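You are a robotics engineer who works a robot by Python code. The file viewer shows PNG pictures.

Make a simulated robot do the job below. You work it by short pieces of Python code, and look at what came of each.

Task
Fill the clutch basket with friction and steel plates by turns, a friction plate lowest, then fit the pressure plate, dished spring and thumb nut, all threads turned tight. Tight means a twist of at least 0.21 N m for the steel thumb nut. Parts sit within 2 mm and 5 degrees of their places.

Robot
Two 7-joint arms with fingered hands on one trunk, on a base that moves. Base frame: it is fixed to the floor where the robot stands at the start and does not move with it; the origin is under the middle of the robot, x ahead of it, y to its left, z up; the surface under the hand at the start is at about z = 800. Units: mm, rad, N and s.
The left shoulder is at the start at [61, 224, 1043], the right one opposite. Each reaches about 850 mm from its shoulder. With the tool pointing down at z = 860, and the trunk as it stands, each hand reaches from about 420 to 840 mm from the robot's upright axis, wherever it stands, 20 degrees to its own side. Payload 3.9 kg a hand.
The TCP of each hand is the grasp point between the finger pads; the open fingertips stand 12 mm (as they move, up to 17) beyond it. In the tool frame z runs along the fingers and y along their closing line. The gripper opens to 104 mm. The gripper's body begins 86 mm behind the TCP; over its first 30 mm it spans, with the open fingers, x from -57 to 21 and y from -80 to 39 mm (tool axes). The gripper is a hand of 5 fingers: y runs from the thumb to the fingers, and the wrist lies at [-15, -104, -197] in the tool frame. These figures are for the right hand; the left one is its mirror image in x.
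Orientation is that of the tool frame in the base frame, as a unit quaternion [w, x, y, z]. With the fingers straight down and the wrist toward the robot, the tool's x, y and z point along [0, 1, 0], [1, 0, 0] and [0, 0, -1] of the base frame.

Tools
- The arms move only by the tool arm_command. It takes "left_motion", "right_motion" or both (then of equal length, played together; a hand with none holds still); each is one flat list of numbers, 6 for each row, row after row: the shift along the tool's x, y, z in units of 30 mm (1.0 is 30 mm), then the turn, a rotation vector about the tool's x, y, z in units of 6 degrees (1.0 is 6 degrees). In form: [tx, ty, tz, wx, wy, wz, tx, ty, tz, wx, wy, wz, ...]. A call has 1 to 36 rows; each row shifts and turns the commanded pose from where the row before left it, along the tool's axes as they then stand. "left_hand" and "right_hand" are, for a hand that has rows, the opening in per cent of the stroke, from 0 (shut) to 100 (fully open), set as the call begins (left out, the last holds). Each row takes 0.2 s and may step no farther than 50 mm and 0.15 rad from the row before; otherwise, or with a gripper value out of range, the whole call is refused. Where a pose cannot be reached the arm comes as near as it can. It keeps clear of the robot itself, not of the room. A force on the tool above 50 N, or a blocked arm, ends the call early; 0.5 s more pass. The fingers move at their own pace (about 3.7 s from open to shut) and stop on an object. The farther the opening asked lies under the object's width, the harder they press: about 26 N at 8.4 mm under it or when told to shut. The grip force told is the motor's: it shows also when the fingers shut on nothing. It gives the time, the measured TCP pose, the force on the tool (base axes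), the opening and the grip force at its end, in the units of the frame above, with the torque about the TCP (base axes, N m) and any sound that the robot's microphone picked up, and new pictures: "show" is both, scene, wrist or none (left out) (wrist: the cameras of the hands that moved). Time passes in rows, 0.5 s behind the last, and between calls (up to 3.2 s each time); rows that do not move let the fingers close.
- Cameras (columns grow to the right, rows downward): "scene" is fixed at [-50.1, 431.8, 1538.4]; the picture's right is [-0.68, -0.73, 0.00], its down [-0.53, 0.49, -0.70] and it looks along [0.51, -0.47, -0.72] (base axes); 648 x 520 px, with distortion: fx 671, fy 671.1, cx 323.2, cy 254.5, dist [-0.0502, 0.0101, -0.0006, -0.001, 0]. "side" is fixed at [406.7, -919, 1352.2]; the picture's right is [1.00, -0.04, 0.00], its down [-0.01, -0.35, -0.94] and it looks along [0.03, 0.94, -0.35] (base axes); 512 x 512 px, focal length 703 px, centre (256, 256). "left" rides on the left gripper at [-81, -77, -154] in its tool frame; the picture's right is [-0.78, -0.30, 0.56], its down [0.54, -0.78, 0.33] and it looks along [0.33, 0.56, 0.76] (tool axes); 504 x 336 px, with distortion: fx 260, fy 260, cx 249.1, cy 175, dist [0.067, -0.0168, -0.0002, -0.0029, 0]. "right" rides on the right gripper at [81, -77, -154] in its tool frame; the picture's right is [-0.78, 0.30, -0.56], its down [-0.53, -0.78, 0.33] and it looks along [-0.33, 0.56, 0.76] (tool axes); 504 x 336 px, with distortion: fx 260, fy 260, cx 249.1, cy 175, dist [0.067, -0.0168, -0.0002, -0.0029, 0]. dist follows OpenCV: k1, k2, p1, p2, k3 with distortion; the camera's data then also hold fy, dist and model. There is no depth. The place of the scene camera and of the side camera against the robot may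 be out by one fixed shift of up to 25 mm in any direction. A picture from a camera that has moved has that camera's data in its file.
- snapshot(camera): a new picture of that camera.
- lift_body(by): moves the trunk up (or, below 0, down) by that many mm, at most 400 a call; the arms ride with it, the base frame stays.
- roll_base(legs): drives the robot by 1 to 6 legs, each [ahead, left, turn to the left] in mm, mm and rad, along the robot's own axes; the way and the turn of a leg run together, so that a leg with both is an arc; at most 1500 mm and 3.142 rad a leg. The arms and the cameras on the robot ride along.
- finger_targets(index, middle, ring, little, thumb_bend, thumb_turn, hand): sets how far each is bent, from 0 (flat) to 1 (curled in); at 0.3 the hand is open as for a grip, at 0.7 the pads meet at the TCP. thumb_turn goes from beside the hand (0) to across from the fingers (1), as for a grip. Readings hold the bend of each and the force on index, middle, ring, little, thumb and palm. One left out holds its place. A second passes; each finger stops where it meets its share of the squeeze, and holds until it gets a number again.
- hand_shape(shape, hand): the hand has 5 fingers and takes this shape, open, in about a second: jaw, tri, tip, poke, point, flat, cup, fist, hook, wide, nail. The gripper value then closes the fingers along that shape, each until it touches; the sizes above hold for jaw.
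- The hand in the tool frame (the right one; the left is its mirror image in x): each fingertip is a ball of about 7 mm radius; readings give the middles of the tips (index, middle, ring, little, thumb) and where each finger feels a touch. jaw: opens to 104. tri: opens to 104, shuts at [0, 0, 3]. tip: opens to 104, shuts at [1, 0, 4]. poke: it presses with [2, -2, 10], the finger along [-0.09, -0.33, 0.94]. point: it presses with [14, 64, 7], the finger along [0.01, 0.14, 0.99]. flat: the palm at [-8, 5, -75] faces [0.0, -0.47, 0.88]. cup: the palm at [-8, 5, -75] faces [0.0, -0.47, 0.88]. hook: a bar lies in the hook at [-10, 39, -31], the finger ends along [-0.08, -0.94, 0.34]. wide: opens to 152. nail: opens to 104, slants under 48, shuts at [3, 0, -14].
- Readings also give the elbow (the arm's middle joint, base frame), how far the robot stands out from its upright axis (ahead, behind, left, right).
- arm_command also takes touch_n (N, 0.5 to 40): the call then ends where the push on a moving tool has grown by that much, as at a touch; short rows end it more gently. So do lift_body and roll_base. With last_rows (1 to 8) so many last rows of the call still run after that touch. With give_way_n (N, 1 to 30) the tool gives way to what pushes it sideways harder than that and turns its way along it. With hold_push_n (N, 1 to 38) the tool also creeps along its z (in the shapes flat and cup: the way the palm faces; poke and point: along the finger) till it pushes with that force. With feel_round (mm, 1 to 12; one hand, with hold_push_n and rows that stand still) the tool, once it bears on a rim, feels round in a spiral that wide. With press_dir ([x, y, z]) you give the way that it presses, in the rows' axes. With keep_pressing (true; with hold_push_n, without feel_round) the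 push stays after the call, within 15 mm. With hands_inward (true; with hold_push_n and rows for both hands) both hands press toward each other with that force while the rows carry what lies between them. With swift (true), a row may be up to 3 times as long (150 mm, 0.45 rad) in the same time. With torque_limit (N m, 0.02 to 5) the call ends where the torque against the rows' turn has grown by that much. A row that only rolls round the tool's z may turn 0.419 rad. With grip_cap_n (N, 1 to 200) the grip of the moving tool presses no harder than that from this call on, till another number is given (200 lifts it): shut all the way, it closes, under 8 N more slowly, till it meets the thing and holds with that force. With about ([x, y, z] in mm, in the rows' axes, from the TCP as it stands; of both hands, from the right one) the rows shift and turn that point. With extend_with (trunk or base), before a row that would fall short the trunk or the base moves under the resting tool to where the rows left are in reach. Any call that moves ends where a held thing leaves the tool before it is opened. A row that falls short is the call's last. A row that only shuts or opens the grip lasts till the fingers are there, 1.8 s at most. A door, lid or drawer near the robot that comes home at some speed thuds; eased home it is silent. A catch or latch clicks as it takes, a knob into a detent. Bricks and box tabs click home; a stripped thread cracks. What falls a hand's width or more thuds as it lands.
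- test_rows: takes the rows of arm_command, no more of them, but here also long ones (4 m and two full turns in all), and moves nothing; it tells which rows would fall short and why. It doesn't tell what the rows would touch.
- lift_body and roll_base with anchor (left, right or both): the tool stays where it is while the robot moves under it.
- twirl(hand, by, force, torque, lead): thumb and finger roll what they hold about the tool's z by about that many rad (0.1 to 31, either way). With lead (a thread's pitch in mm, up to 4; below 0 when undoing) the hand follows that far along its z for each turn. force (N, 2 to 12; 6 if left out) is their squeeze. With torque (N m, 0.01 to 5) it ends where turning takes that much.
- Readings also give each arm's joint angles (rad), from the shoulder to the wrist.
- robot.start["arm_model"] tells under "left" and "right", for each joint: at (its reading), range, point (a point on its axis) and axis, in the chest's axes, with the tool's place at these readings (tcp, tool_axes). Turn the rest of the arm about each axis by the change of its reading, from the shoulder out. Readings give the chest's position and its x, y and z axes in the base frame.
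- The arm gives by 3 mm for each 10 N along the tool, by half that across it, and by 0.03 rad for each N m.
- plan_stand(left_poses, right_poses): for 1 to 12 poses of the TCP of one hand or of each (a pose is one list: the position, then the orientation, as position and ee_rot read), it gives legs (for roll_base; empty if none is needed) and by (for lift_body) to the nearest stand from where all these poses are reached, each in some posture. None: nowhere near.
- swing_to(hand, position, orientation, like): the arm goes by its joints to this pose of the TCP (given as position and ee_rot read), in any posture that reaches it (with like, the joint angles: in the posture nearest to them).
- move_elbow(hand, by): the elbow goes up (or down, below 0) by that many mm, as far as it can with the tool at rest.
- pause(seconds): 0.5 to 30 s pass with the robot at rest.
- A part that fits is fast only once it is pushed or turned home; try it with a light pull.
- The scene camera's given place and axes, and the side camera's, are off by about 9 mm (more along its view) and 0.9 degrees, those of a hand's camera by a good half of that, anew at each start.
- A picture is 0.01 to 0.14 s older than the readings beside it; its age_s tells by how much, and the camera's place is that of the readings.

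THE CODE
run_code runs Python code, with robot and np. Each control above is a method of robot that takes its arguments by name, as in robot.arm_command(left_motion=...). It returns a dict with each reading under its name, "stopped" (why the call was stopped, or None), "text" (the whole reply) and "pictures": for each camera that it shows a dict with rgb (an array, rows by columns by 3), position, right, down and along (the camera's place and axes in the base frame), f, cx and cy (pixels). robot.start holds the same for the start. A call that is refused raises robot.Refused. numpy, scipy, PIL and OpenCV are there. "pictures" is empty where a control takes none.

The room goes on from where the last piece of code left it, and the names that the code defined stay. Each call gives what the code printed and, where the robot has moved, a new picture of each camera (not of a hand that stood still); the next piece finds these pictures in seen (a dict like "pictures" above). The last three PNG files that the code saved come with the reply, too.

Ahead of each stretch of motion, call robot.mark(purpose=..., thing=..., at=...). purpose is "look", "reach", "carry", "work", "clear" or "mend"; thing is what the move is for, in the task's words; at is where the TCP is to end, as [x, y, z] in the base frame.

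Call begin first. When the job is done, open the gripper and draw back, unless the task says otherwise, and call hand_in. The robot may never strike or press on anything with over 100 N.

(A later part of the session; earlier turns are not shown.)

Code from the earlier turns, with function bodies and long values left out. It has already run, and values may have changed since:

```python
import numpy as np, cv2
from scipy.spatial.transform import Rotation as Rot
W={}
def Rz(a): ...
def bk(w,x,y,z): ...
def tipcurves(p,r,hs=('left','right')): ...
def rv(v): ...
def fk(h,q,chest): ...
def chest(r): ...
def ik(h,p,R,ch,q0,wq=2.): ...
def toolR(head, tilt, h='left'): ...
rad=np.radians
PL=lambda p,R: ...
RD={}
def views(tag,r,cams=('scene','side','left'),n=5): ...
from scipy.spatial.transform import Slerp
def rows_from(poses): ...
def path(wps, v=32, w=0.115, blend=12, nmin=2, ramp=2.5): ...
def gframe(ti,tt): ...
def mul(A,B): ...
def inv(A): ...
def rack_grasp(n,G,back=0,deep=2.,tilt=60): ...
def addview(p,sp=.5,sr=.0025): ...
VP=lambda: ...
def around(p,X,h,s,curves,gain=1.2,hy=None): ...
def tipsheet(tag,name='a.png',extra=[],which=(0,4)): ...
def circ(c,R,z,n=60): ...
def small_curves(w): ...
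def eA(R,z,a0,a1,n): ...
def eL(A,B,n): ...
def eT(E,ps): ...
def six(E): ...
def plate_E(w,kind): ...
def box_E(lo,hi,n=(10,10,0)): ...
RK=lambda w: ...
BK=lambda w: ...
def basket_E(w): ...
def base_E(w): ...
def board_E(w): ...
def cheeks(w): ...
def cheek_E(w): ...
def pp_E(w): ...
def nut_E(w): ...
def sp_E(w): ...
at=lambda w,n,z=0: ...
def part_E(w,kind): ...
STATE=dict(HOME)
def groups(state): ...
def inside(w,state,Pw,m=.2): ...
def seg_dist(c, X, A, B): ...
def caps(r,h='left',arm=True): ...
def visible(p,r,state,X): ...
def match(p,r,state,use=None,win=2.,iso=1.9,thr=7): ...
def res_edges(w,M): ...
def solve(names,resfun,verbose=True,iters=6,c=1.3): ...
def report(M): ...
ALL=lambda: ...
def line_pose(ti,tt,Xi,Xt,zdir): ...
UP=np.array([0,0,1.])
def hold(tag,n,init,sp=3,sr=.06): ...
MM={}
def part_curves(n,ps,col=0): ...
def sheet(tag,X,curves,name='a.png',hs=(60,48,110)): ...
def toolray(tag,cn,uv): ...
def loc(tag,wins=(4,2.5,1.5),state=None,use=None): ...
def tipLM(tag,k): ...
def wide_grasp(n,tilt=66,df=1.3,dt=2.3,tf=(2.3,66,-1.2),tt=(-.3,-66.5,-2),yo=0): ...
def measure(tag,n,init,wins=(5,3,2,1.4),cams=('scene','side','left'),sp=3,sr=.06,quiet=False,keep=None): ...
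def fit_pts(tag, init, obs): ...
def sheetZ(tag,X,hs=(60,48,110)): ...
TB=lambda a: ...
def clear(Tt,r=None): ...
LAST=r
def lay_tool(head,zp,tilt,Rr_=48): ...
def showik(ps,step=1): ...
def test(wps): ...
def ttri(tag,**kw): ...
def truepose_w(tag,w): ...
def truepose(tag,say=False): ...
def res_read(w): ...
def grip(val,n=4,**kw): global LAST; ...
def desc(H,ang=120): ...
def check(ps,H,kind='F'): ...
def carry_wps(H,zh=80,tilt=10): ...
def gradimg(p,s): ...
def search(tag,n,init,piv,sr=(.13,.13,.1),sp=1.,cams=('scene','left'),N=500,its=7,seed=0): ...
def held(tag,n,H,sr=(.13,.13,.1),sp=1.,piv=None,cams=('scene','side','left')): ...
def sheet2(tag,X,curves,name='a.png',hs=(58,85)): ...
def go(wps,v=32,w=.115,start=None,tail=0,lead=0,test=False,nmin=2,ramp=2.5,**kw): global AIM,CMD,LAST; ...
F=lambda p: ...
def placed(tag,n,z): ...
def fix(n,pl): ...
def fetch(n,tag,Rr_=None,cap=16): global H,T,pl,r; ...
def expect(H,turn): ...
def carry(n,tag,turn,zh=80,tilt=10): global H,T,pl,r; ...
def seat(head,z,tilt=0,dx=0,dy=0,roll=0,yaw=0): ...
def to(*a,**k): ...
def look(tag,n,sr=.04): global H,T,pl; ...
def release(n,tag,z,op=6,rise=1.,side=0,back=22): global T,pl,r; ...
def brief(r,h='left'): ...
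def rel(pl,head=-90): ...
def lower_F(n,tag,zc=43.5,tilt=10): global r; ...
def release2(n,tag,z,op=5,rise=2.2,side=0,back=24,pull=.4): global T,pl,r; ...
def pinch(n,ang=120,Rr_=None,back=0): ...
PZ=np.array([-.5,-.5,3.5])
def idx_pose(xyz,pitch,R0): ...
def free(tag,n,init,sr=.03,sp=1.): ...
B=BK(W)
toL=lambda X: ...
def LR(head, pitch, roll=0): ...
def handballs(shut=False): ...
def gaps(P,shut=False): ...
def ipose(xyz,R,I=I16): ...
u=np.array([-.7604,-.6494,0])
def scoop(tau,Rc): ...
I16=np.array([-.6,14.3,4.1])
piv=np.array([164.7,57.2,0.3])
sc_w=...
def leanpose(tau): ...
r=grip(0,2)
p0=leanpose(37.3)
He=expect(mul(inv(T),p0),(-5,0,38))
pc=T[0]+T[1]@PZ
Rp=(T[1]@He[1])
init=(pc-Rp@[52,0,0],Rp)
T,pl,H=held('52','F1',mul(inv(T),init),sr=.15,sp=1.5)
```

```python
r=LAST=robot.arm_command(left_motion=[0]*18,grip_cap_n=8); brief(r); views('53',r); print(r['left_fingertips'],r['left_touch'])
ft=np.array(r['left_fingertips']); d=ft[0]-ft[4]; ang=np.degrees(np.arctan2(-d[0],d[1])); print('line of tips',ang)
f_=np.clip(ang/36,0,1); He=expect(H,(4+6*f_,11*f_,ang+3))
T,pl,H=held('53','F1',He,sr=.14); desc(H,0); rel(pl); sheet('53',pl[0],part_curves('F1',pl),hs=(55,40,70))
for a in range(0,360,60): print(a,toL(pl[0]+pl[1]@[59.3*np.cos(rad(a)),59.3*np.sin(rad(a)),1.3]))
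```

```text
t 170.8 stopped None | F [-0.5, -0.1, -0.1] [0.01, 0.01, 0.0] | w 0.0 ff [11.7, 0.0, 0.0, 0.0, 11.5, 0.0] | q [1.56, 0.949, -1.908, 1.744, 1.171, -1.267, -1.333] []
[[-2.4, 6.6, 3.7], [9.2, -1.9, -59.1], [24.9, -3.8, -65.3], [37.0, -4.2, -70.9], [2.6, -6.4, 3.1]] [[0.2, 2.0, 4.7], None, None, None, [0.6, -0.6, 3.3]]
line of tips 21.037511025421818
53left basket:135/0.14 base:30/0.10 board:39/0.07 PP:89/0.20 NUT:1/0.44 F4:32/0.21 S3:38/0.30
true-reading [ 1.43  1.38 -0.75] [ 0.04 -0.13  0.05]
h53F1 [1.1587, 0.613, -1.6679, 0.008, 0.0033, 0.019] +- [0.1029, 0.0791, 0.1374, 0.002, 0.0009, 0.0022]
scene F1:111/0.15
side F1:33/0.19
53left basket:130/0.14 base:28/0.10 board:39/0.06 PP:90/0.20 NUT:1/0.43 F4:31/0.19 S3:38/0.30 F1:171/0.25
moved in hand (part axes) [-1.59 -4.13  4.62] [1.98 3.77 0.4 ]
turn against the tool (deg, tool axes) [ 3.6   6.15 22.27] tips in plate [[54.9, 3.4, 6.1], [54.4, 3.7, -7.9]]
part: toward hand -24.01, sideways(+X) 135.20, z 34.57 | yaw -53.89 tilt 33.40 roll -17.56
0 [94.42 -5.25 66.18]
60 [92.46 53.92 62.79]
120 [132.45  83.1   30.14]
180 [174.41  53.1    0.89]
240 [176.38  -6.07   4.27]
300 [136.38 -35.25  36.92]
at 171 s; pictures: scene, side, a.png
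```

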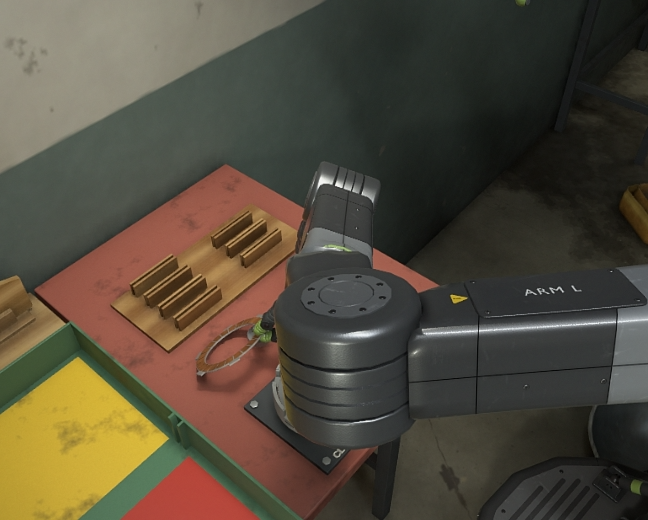

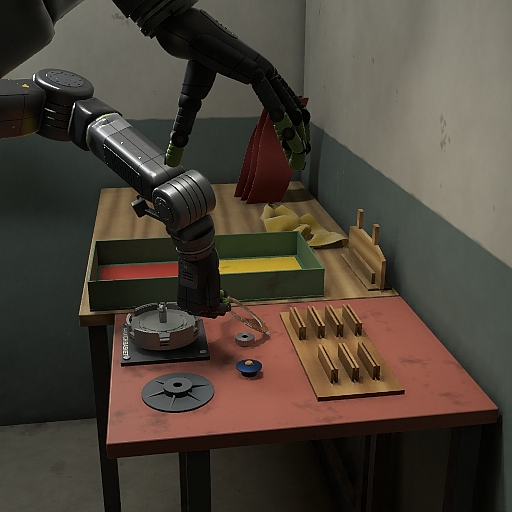

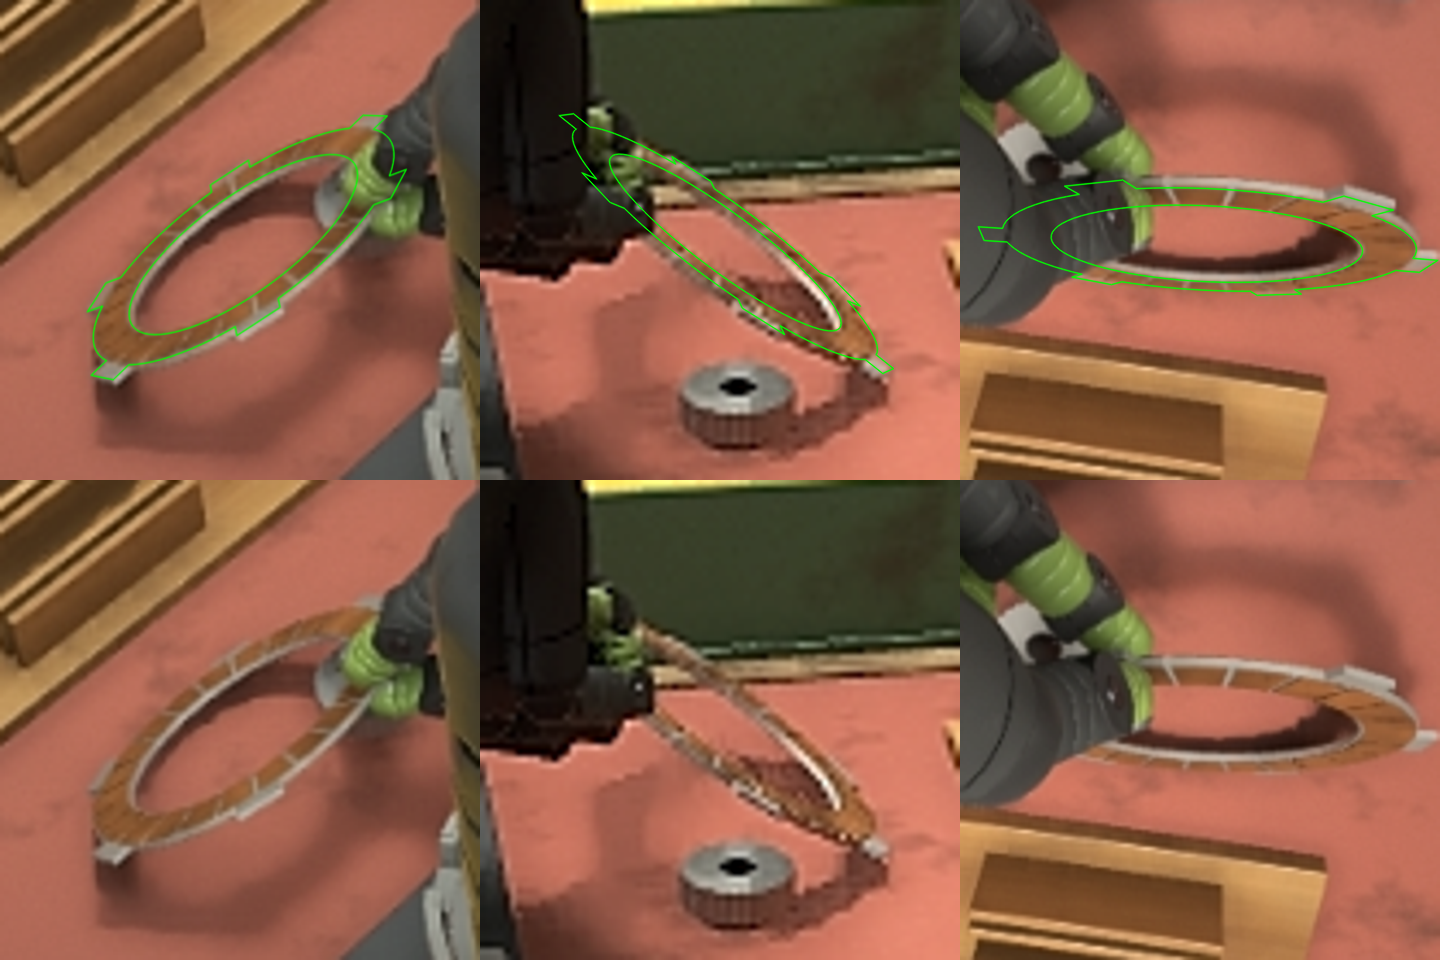

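```python
s_=robot.snapshot(camera='left'); print(s_.keys()); print(s_['text'][:700])
views('54',r); T,pl,H=held('54','F1',H,sr=.08); desc(H,0); rel(pl); sheet('54',pl[0],part_curves('F1',pl),hs=(55,40,70))
tipsheet('54','b.png',extra=part_curves('F1',pl,3))
```

```text
dict_keys(['stopped', 'text', 'taken', 'pictures'])
taken
54left basket:135/0.14 base:30/0.10 board:40/0.07 PP:89/0.21 NUT:1/0.44 F4:32/0.22 S3:37/0.28
true-reading [ 1.43  1.38 -0.75] [ 0.04 -0.13  0.05]
h54F1 [-0.3978, 0.0685, 0.4748, 0.0038, 0.0004, 0.0028] +- [0.1051, 0.0805, 0.141, 0.002, 0.0009, 0.0022]
scene F1:110/0.15
side F1:32/0.20
54left basket:129/0.14 base:28/0.10 board:40/0.06 PP:90/0.21 NUT:1/0.43 F4:31/0.19 S3:37/0.28 F1:171/0.24
moved in hand (part axes) [-0.   -0.02  0.03] [-0.02 -0.03  0.  ]
turn against the tool (deg, tool axes) [ 3.63  6.16 22.29] tips in plate [[54.9, 3.4, 6.0], [54.4, 3.7, -7.9]]
part: toward hand -23.99, sideways(+X) 135.19, z 34.54 | yaw -53.90 tilt 33.38 roll -17.58
0 scene (251, 321, 281, 351)
0 side (202, 290, 232, 320)
0 left (219, 179, 279, 239)
4 scene (245, 313, 275, 343)
4 side (207, 284, 237, 314)
4 left (218, 197, 278, 257)
at 171 s; pictures: a.png, b.png
```

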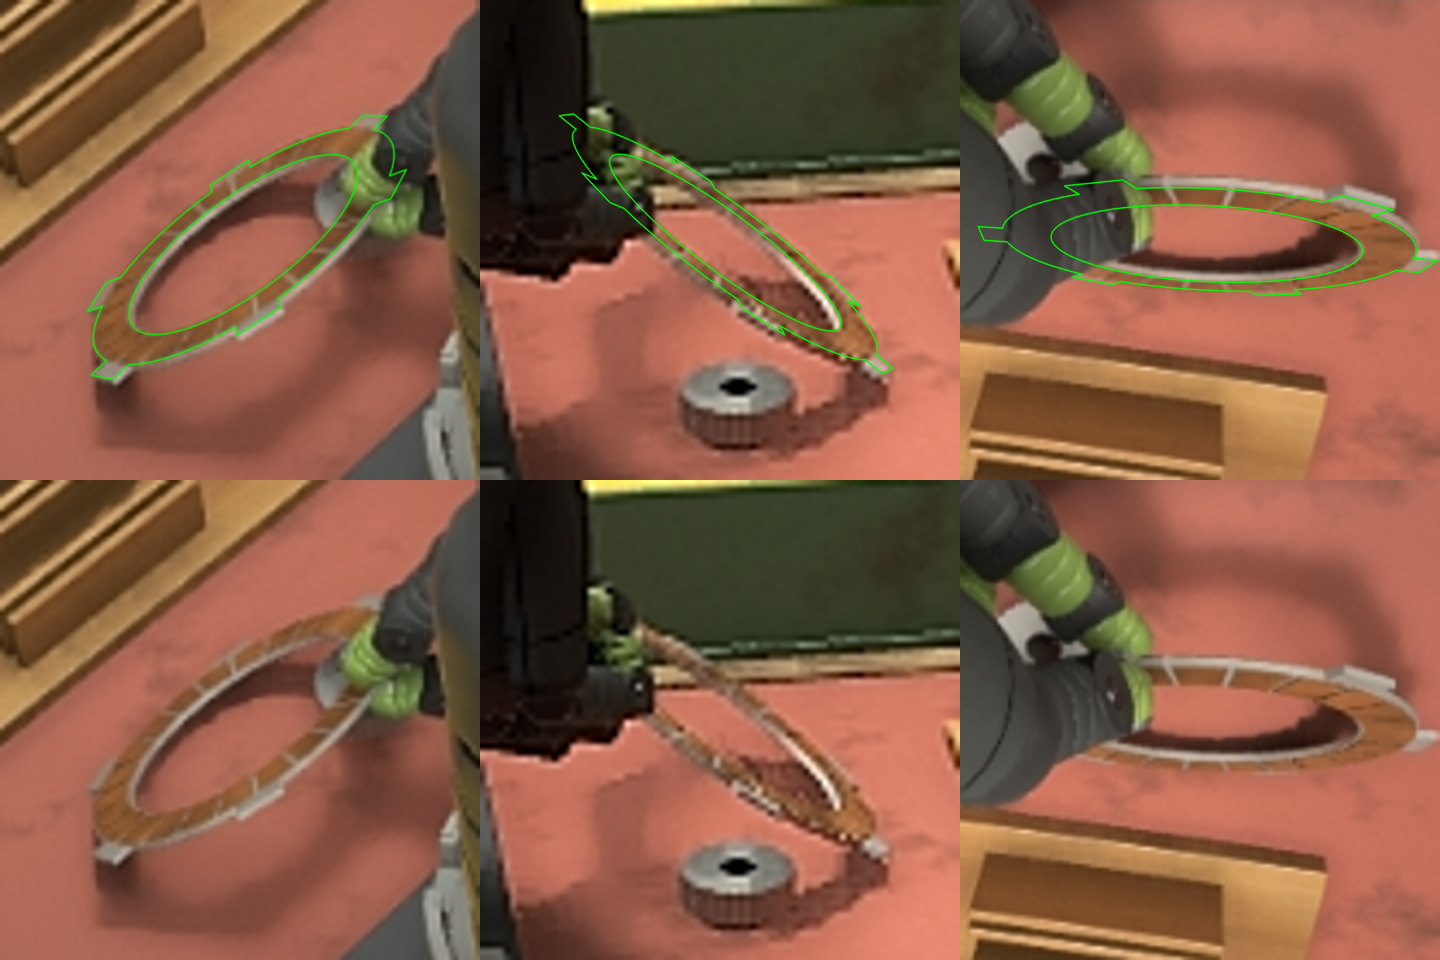

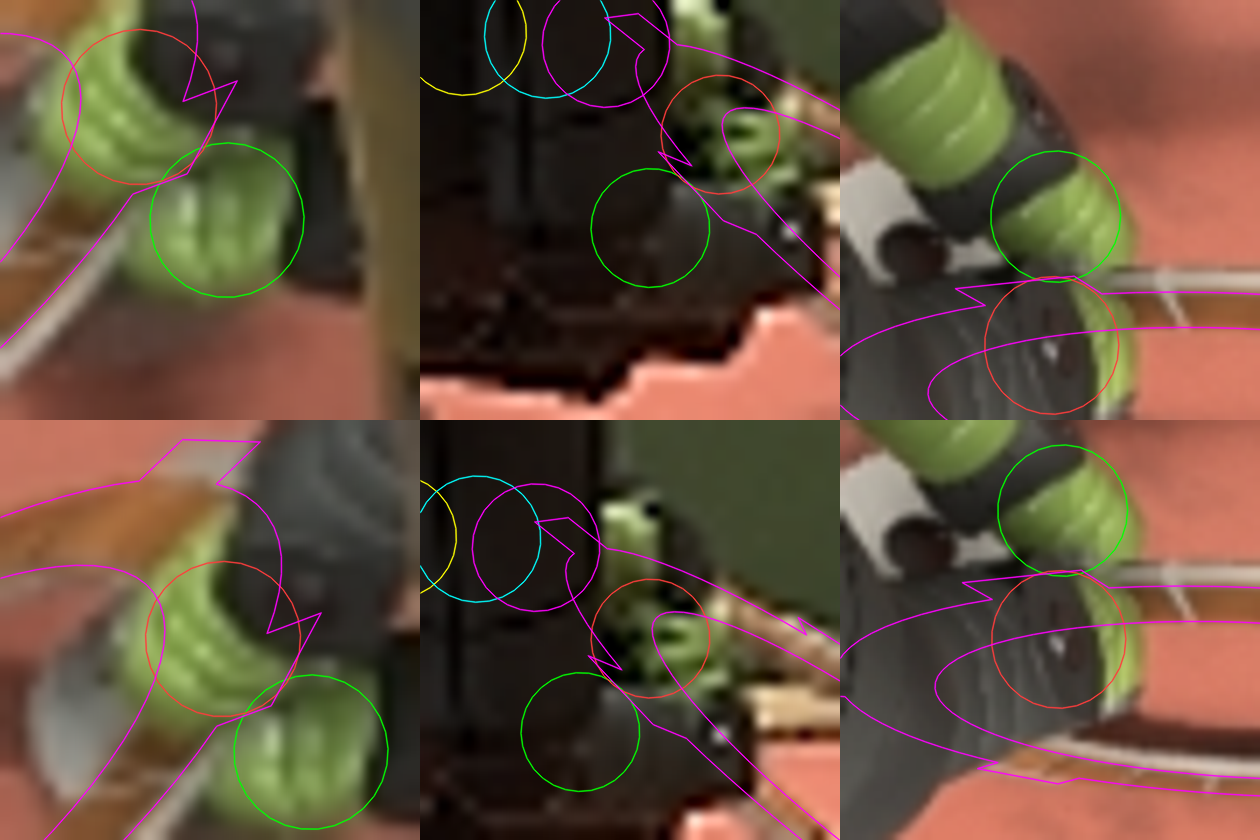

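```python
a=pl; b=seat(-90,80,11); sl=Slerp([0,1],Rot.from_matrix([a[1],b[1]]))
pw=[(a[0]+12*UP,sl(.05).as_matrix()),(bk(W,118,20,76),sl(.45).as_matrix()),(bk(W,62,9,96),sl(.85).as_matrix()),(bk(W,20,3,96),sl(1).as_matrix()),b]
wps=[mul(x,inv(H)) for x in pw]
ps=path([T]+wps,v=[6,14,18,16,10],w=.11)
print([gaps(P,True)['wall'] for P in ps]); showik(ps[::5]+ps[-1:])
robot.mark(purpose='carry',thing='friction plate',at=F(to(52,12)[0]))
r=go(wps,start=T,v=[6,14,18,16,10],w=.11); print(r['left_fingertips']); look('55','F1',sr=.12); clear(T)
```

```text
[9.7, 10.7, 13.9, 19.1, 23.9, 28.9, 34.4, 39.5, 41.8, 41.9, 42.4, 43.5, 43.7, 41.7, 39.2, 34.4, 28.6, 25.2, 24.1]
0.0 [ 1.42  0.96 -1.73  1.71  1.13 -1.32 -1.4 ] elbow [ 121.  249. 1155.] wrist [ 343.   63. 1068.] tcp [394. 148. 868.]
0.0 [ 1.44  0.89 -1.72  1.72  1.05 -1.44 -1.08] elbow [ 139.  234. 1157.] wrist [ 347.   28. 1077.] tcp [393. 137. 887.]
0.0 [ 1.57  0.7  -1.93  1.7   1.07 -1.61 -0.42] elbow [ 183.  189. 1181.] wrist [ 351.  -39. 1072.] tcp [370. 109. 905.]
0.0 [ 1.66  0.58 -2.11  1.76  1.2  -1.7   0.1 ] elbow [ 205.  156. 1203.] wrist [ 328.  -78. 1055.] tcp [315.  85. 902.]
0.0 [ 1.65  0.57 -2.13  1.79  1.2  -1.69  0.15] elbow [ 206.  155. 1199.] wrist [ 315.  -82. 1044.] tcp [302.  81. 892.]
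rows 18 reading-cmd [-1.55  0.45 -0.49] [-0.05  0.02 -0.23]
[[-2.0, 6.5, 5.0], [9.2, -1.9, -59.1], [24.9, -3.8, -65.3], [37.0, -4.2, -70.9], [-1.2, -6.5, 3.0]]
t 175.0 stopped None | F [0.4, -0.2, -0.6] None | w 0.0 ff [8.7, 0.0, 0.0, 0.1, 8.4, 0.0] | q [1.564, 0.609, -2.005, 1.813, 1.129, -1.794, 0.14] []
55left basket:126/0.19 base:62/0.17 board:21/0.09 PP:77/0.23 SP:23/0.28 F2:6/1.17 F3:2/0.91 F4:14/0.26 S3:41/0.43
true-reading [ 0.7  -0.91 -1.09] [0.09 0.06 0.17]
h55F1 [0.1704, -0.319, 0.0041, 0.0068, 0.0011, -0.0143] +- [0.0456, 0.0451, 0.0552, 0.0013, 0.0015, 0.0012]
scene F1:227/0.37
side F1:5/0.42
55left basket:117/0.14 base:62/0.17 board:21/0.08 PP:75/0.22 SP:23/0.29 F2:2/0.91 F3:2/0.91 F4:10/0.38 S3:23/0.26 F1:136/0.27
moved in hand (part axes) [-0.47 -0.22  7.25] [17.75  8.36 -0.3 ]
turn against the tool (deg, tool axes) [-5.48  4.69  4.95] tips in plate [[53.7, 4.3, 5.4], [56.9, 4.4, -7.4]]
part: toward hand 1.83, sideways(+X) 0.58, z 72.98 | yaw -1.01 tilt 19.16 roll 17.84
tips x,y,z,R in basket frame
 [[  -2.8   -54.64   84.55   54.72]
 [  10.28 -112.24  113.12  112.71]
 [  24.6  -114.88  121.88  117.48]
 [  36.11 -117.92  127.89  123.33]
 [  -6.8   -53.62   97.06   54.05]]
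at 175 s; pictures: scene, left, side, a.png
```

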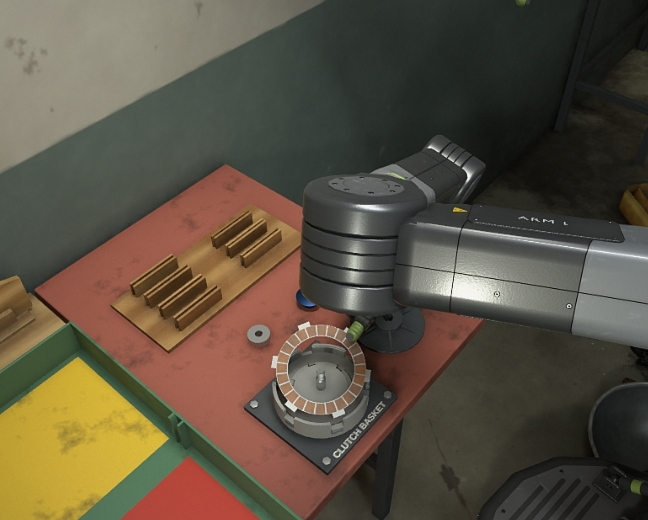

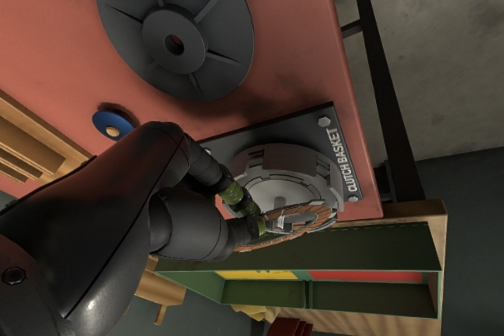

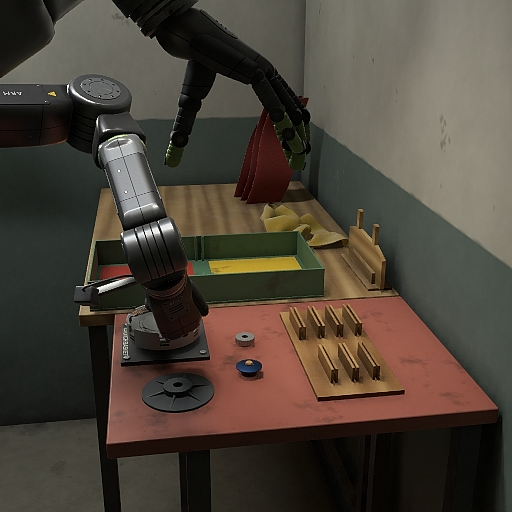

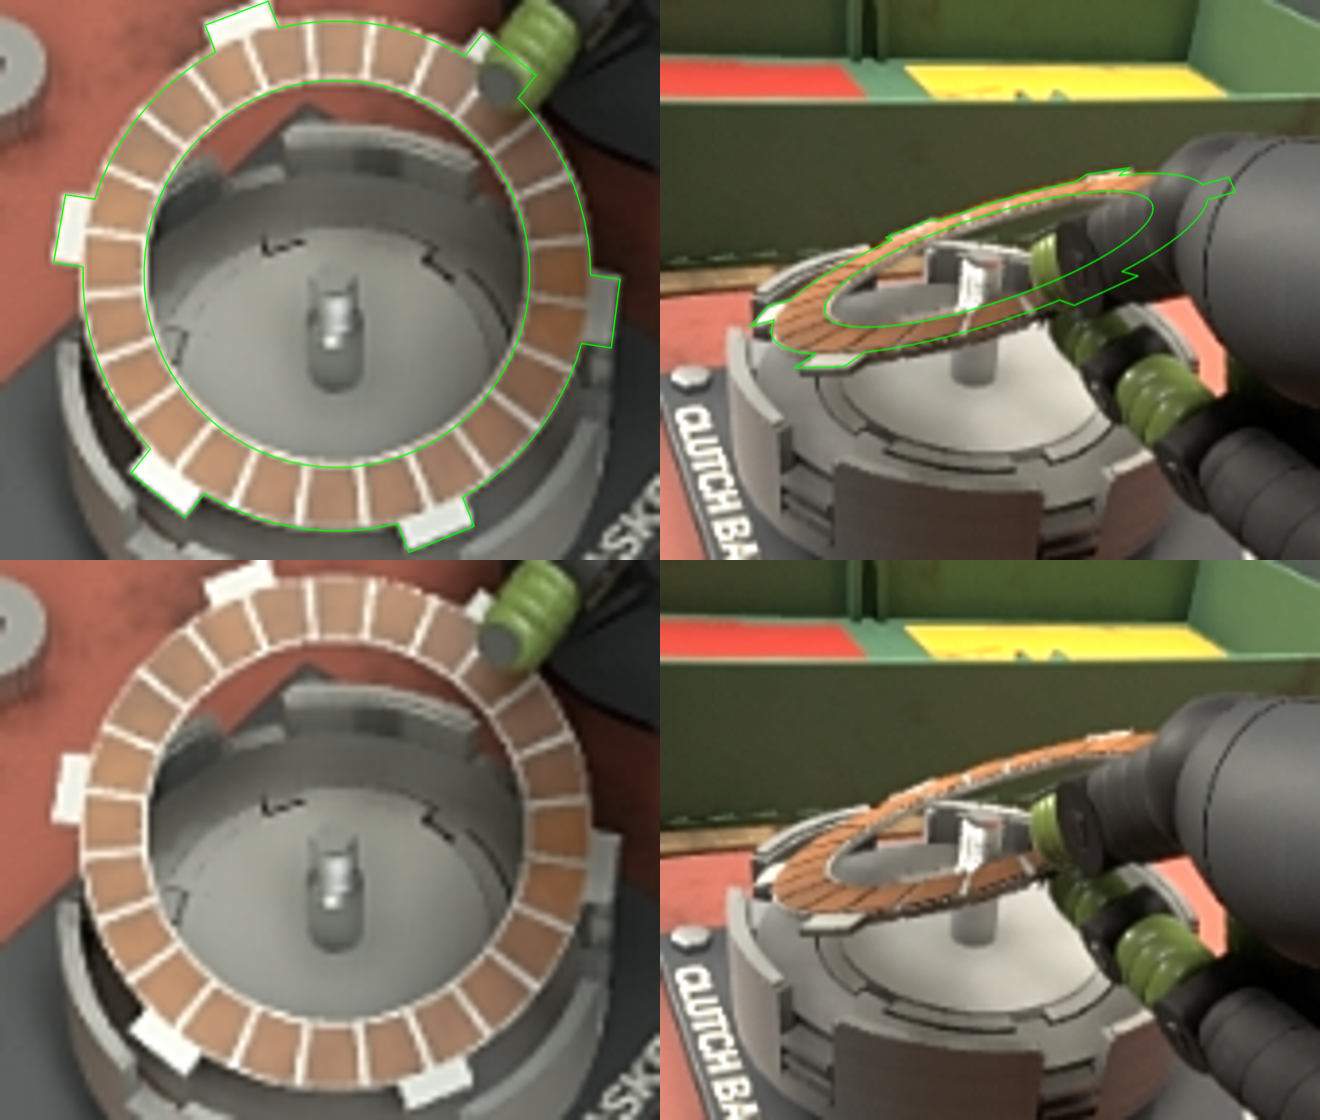

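```python
def tabs(pl):
    for a in range(0,360,60):
        Q=np.array([toL(pl[0]+pl[1]@Rz(rad(a))@[58,s,1.3]) for s in(-7.25,7.25)]); m=Q.mean(0); ang=np.arctan2(m[1],m[0]); da=(ang-rad(30)+rad(30))%rad(60)-rad(30)
        print(a,'under',Q[:,2].round(1),'R %.1f off slot %.2f'%(np.hypot(*m[:2]),da*57))
tabs(pl)
r=go([to(72,16,roll=6),to(66.5,15)],start=T,v=[4,4],w=.09); print(r['left_fingertips']); look('56','F1',sr=.08); clear(T); tabs(pl)
```

```text
0 under [92.9 88.7] R 57.0 off slot 0.00
60 under [69.9 63.7] R 58.2 off slot 5.49
120 under [48.8 46.7] R 50.9 off slot 5.70
180 under [50.7 54.9] R 52.6 off slot -2.10
240 under [73.7 79.9] R 57.4 off slot 0.75
300 under [94.9 96.9] R 54.7 off slot 2.27
rows 7 reading-cmd [-2.01  0.38 -0.46] [-0.06  0.09 -0.01]
[[-2.0, 6.5, 5.0], [9.2, -1.9, -59.1], [24.9, -3.8, -65.3], [37.0, -4.2, -70.9], [-1.2, -6.5, 3.0]]
t 176.7 stopped None | F [0.0, -0.1, -0.2] None | w 0.0 ff [9.2, 0.1, 0.0, 0.1, 9.1, 0.0] | q [1.518, 0.531, -2.012, 1.639, 1.265, -1.831, -0.152] []
56left basket:87/0.15 base:45/0.22 PP:74/0.36 SP:5/0.20 F2:4/0.90 F3:3/1.16 F4:7/0.18 S3:32/0.24
true-reading [ 1.83 -0.44 -0.68] [0.12 0.08 0.04]
h56F1 [-0.2581, -0.268, 0.0769, -0.0029, 0.0021, -0.0005] +- [0.069, 0.0589, 0.0661, 0.0014, 0.0016, 0.0013]
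scene F1:129/0.37
side F1:6/0.74
56left basket:90/0.14 base:48/0.22 PP:71/0.31 SP:5/0.20 F2:3/0.84 F3:1/0.45 F4:5/0.07 S3:29/0.21 F1:138/0.28
moved in hand (part axes) [ 0.16 -2.29  0.12] [-0.56  0.28  2.  ]
turn against the tool (deg, tool axes) [-5.83  6.7   5.43] tips in plate [[53.7, 4.7, 5.6], [57.0, 4.8, -7.2]]
part: toward hand -0.12, sideways(+X) 2.90, z 66.94 | yaw -1.97 tilt 15.26 roll -0.11
tips x,y,z,R in basket frame
 [[  -3.6   -53.01   75.73   53.13]
 [  12.43 -113.49   95.46  114.17]
 [  28.41 -117.71   99.4   121.09]
 [  40.88 -121.95  101.52  128.62]
 [  -3.68  -52.8    88.91   52.93]]
0 under [80.9 81. ] R 56.2 off slot 0.98
60 under [75.1 71.8] R 55.0 off slot -1.29
120 under [59.8 56.5] R 54.9 off slot -2.45
180 under [50.4 50.4] R 55.9 off slot -4.91
240 under [56.3 59.6] R 60.0 off slot -4.30
300 under [71.6 74.9] R 60.1 off slot 0.13
at 177 s; pictures: scene, left, side, a.png
```

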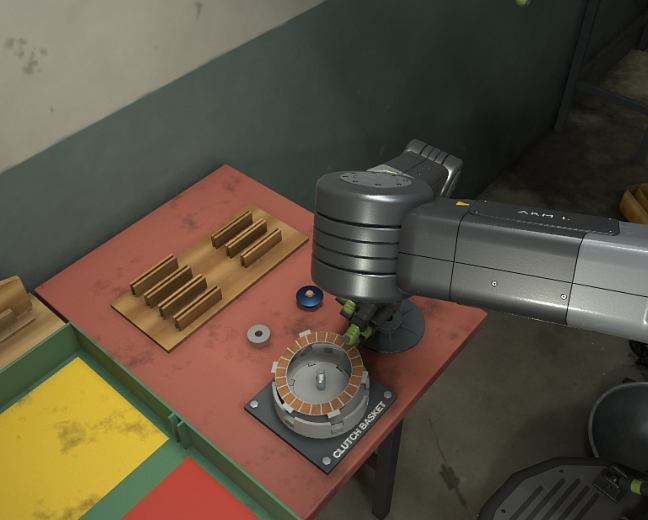

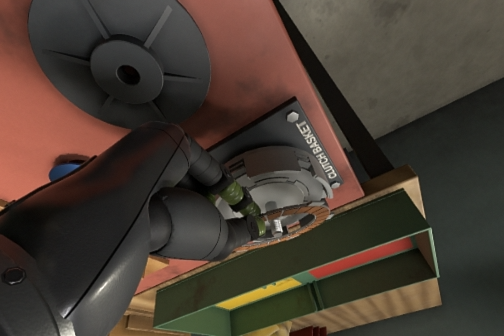

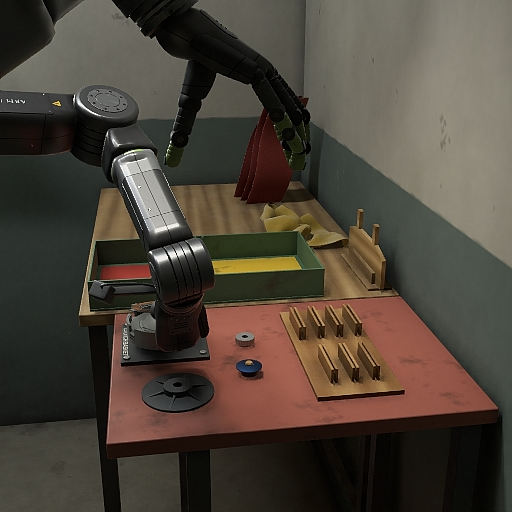

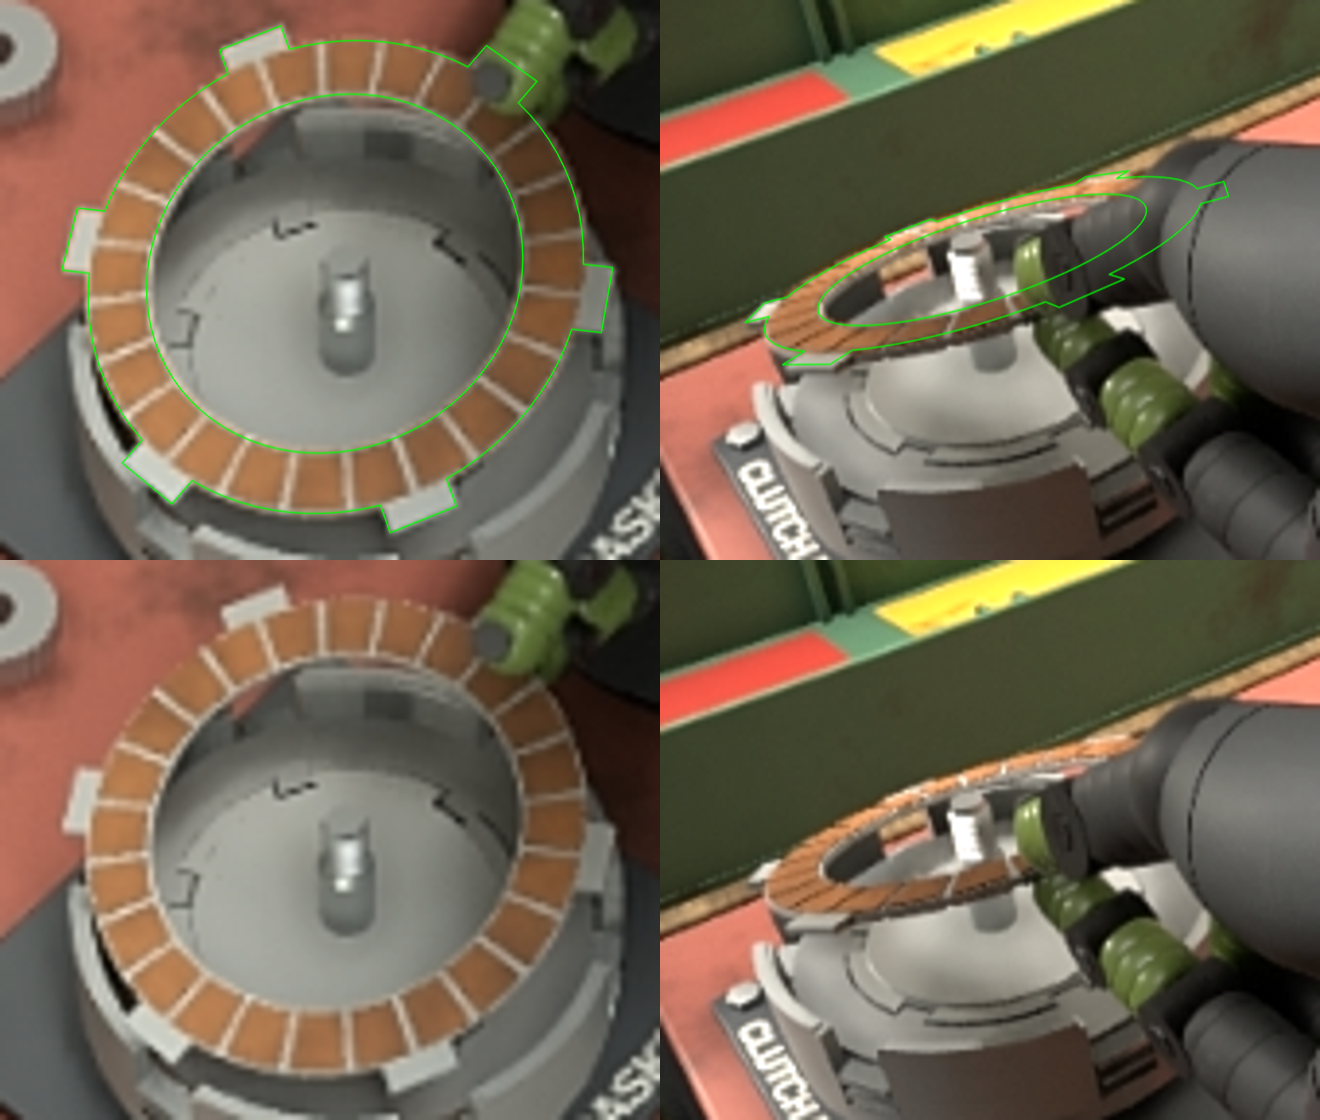

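```python
r=go([to(65.8,15,dx=-.7),to(60,15,dx=-.7)],start=T,v=[1.6,3],w=.02,touch_n=4); look('57','F1',sr=.04); tabs(pl); e=rel(pl)
if not r['stopped'] and abs(e[1])<1 and abs(e[3])<1 and abs(e[4]-15)<1 and abs(e[5])<2:
    r=go([to(59,15,dx=-.7),to(53.6,15,dx=-.7)],start=T,v=[1,2.5],w=.02,touch_n=4); look('58','F1',sr=.04); tabs(pl)
clear(T); print(LAST['left_fingertips'])
```

```text
rows 7 reading-cmd [-0.94  0.01 -0.75] [-0.08  0.12  0.05]
t 178.4 stopped None | F [-1.0, 0.7, 0.5] None | w 0.0 ff [8.6, 0.0, 0.0, 0.1, 9.0, 0.0] | q [1.497, 0.52, -2.007, 1.602, 1.272, -1.831, -0.134] []
57left basket:98/0.13 base:67/0.35 PP:73/0.37 SP:7/0.27 F2:3/0.84 F3:1/0.09 F4:7/0.18 S3:26/0.18
true-reading [ 0.98 -0.6  -0.54] [-0.04 -0.18  0.08]
h57F1 [-0.1303, 0.1117, 0.6936, -0.0078, -0.0238, 0.0103] +- [0.0718, 0.0543, 0.0677, 0.0013, 0.0019, 0.0014]
scene F1:125/0.27
side F1:1/0.11
57left basket:107/0.14 base:77/0.33 PP:71/0.30 SP:6/0.41 F2:2/0.51 F3:2/0.33 F4:7/0.23 S3:28/0.10 F1:106/0.40
moved in hand (part axes) [0.26 0.56 0.32] [-3.59  1.   -0.58]
turn against the tool (deg, tool axes) [-6.59  6.26  9.11] tips in plate [[52.9, 5.5, 5.8], [55.2, 5.4, -5.4]]
part: toward hand 0.27, sideways(+X) -0.37, z 59.48 | yaw 0.54 tilt 16.15 roll -3.39
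0 under [74.  74.8] R 56.3 off slot 0.08
60 under [70.7 67.6] R 57.7 off slot -0.79
120 under [55.  51.1] R 57.8 off slot 1.52
180 under [42.5 41.7] R 55.1 off slot 1.00
240 under [45.8 48.8] R 56.3 off slot -1.47
300 under [61.5 65.4] R 57.7 off slot 0.01
part: toward hand 0.27, sideways(+X) -0.37, z 59.48 | yaw 0.54 tilt 16.15 roll -3.39
tips x,y,z,R in basket frame
 [[  -5.66  -52.69   69.     52.99]
 [  13.45 -113.18   88.17  113.98]
 [  29.53 -116.85   92.23  120.53]
 [  42.13 -120.65   94.45  127.79]
 [  -5.01  -51.8    80.31   52.04]]
[[-3.0, 5.7, 5.6], [9.2, -1.9, -59.1], [24.9, -3.8, -65.3], [37.0, -4.2, -70.9], [-1.4, -5.5, 4.5]]
at 178 s; pictures: scene, left, side, a.png
```

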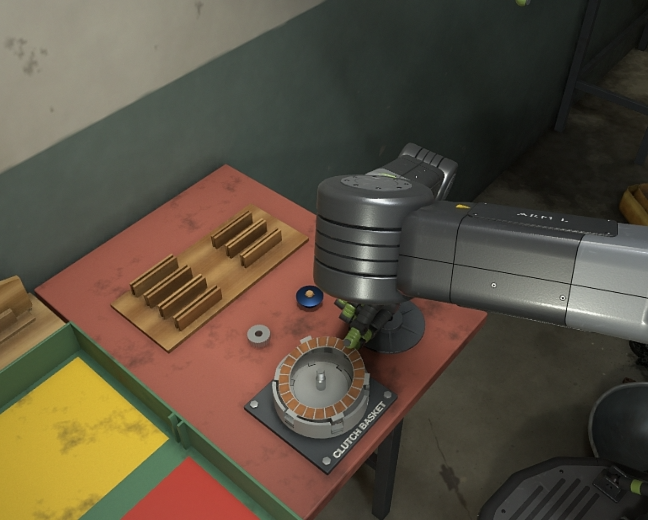

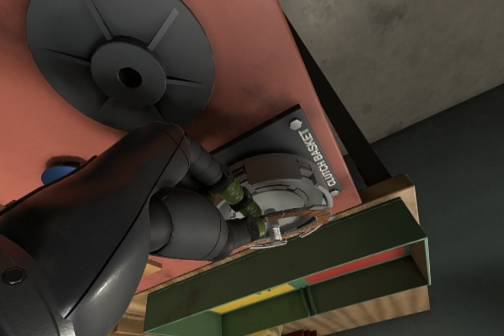

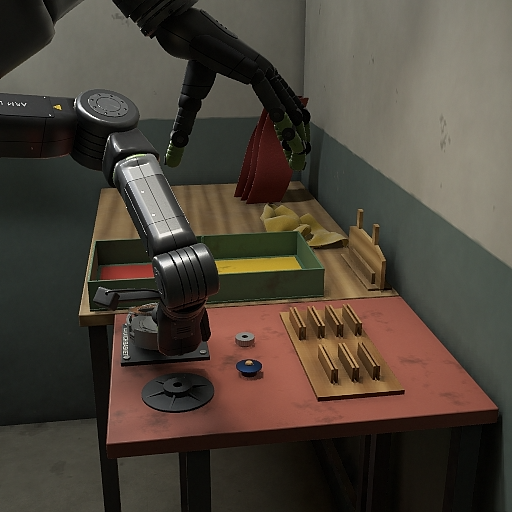

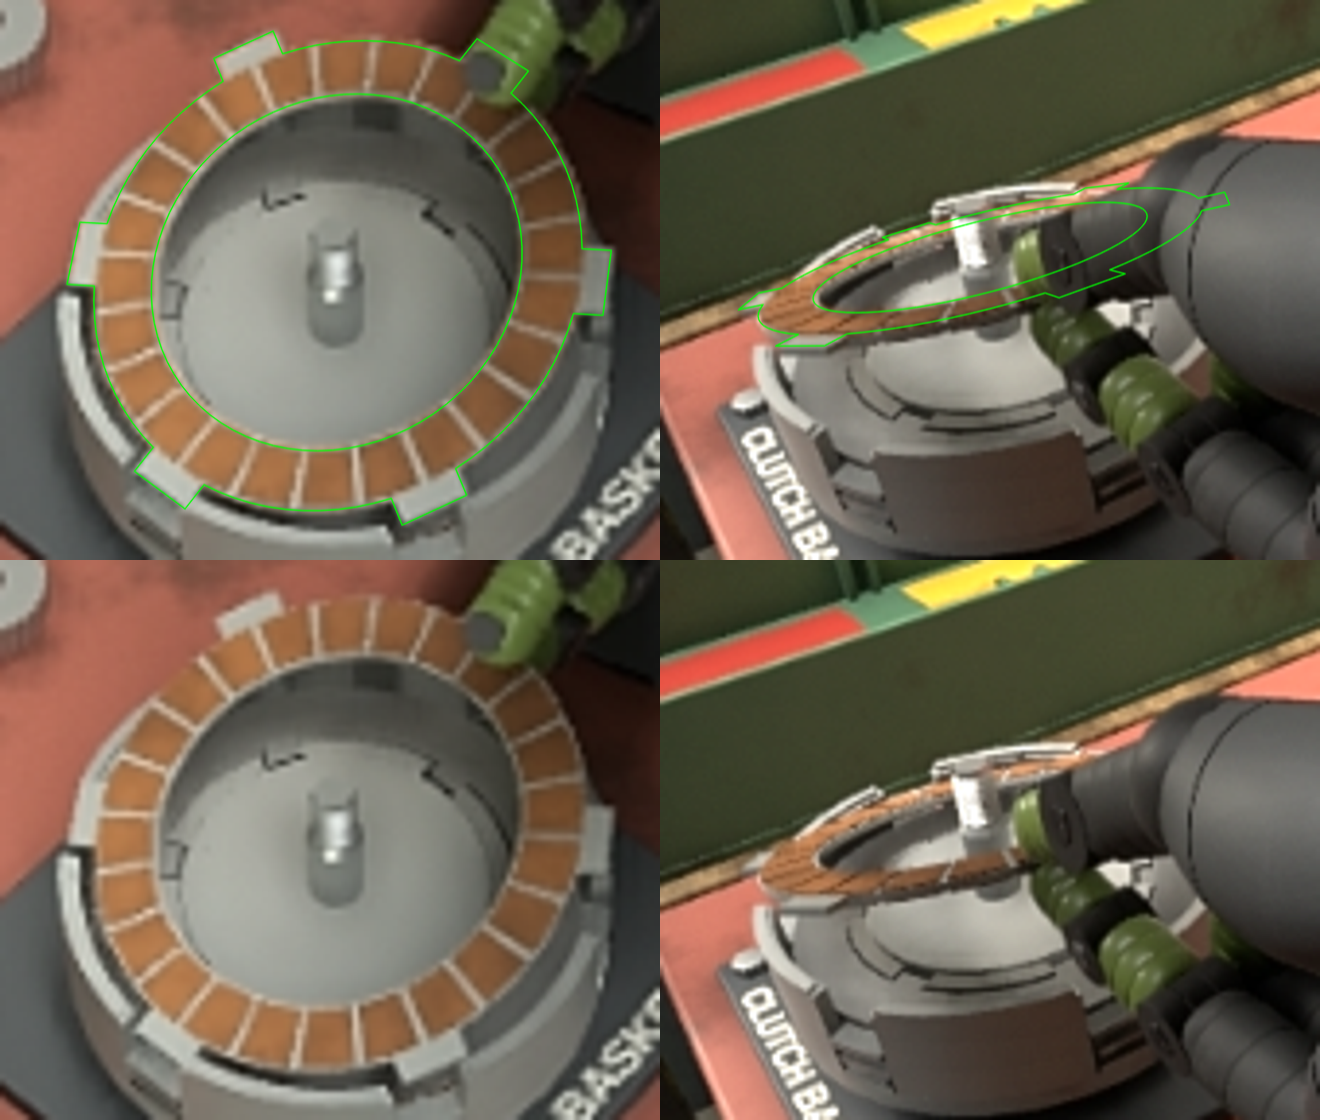

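```python
r=go([to(59.3,15.5,dx=-1.2,roll=-.7),to(53.8,15,dx=-1.2)],start=T,v=[1.2,2.5],w=.04,touch_n=4); look('58','F1',sr=.04); tabs(pl)
clear(T); print(LAST['left_fingertips'],LAST['left_touch'])
```

```text
rows 7 reading-cmd [-0.72 -0.11 -1.28] [-0.15 -0.04 -0.32]
t 180.0 stopped None | F [0.5, 0.4, -1.0] None | w 0.0 ff [8.9, 0.1, 0.0, 0.0, 9.3, 0.0] | q [1.485, 0.515, -2.023, 1.616, 1.223, -1.824, -0.077] []
58left basket:113/0.16 base:44/0.30 PP:74/0.29 SP:9/0.24 F2:3/0.68 F3:3/0.51 F4:9/0.13 S3:27/0.38
true-reading [ 0.53 -0.22 -0.03] [-0.03  0.13  0.14]
h58F1 [0.187, -0.5157, 0.3734, -0.0024, 0.0006, 0.002] +- [0.0699, 0.0638, 0.0595, 0.0011, 0.0016, 0.0014]
scene F1:98/0.37
58left basket:116/0.16 base:44/0.34 PP:73/0.25 SP:8/0.28 F2:1/0.50 F3:3/0.49 F4:9/0.13 S3:28/0.34 F1:127/0.25
moved in hand (part axes) [-0.09  0.25  0.81] [-1.53  0.08 -0.55]
turn against the tool (deg, tool axes) [-6.55  5.8  10.67] tips in plate [[53.0, 5.6, 5.2], [55.3, 5.9, -6.0]]
part: toward hand -1.34, sideways(+X) -0.24, z 52.90 | yaw 0.40 tilt 15.11 roll -1.96
0 under [66.5 67. ] R 55.0 off slot 0.11
60 under [62.4 59.3] R 57.0 off slot -1.85
120 under [47.5 44. ] R 58.4 off slot 0.14
180 under [36.8 36.3] R 57.0 off slot 0.68
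240 under [40.9 44. ] R 57.5 off slot 0.17
300 under [55.8 59.3] R 57.0 off slot 1.59
tips x,y,z,R in basket frame
 [[  -5.62  -51.14   61.92   51.45]
 [  12.63 -111.97   80.88  112.68]
 [  28.49 -115.69   85.71  119.14]
 [  40.96 -119.51   88.51  126.33]
 [  -5.57  -50.48   73.27   50.78]]
[[-3.0, 5.7, 5.6], [9.2, -1.9, -59.1], [24.9, -3.8, -65.3], [37.0, -4.2, -70.9], [-1.4, -5.5, 4.5]] [[-2.2, 1.5, 4.5], None, None, None, [-1.7, -1.6, 4.2]]
at 180 s; pictures: scene, left, side, a.png
```

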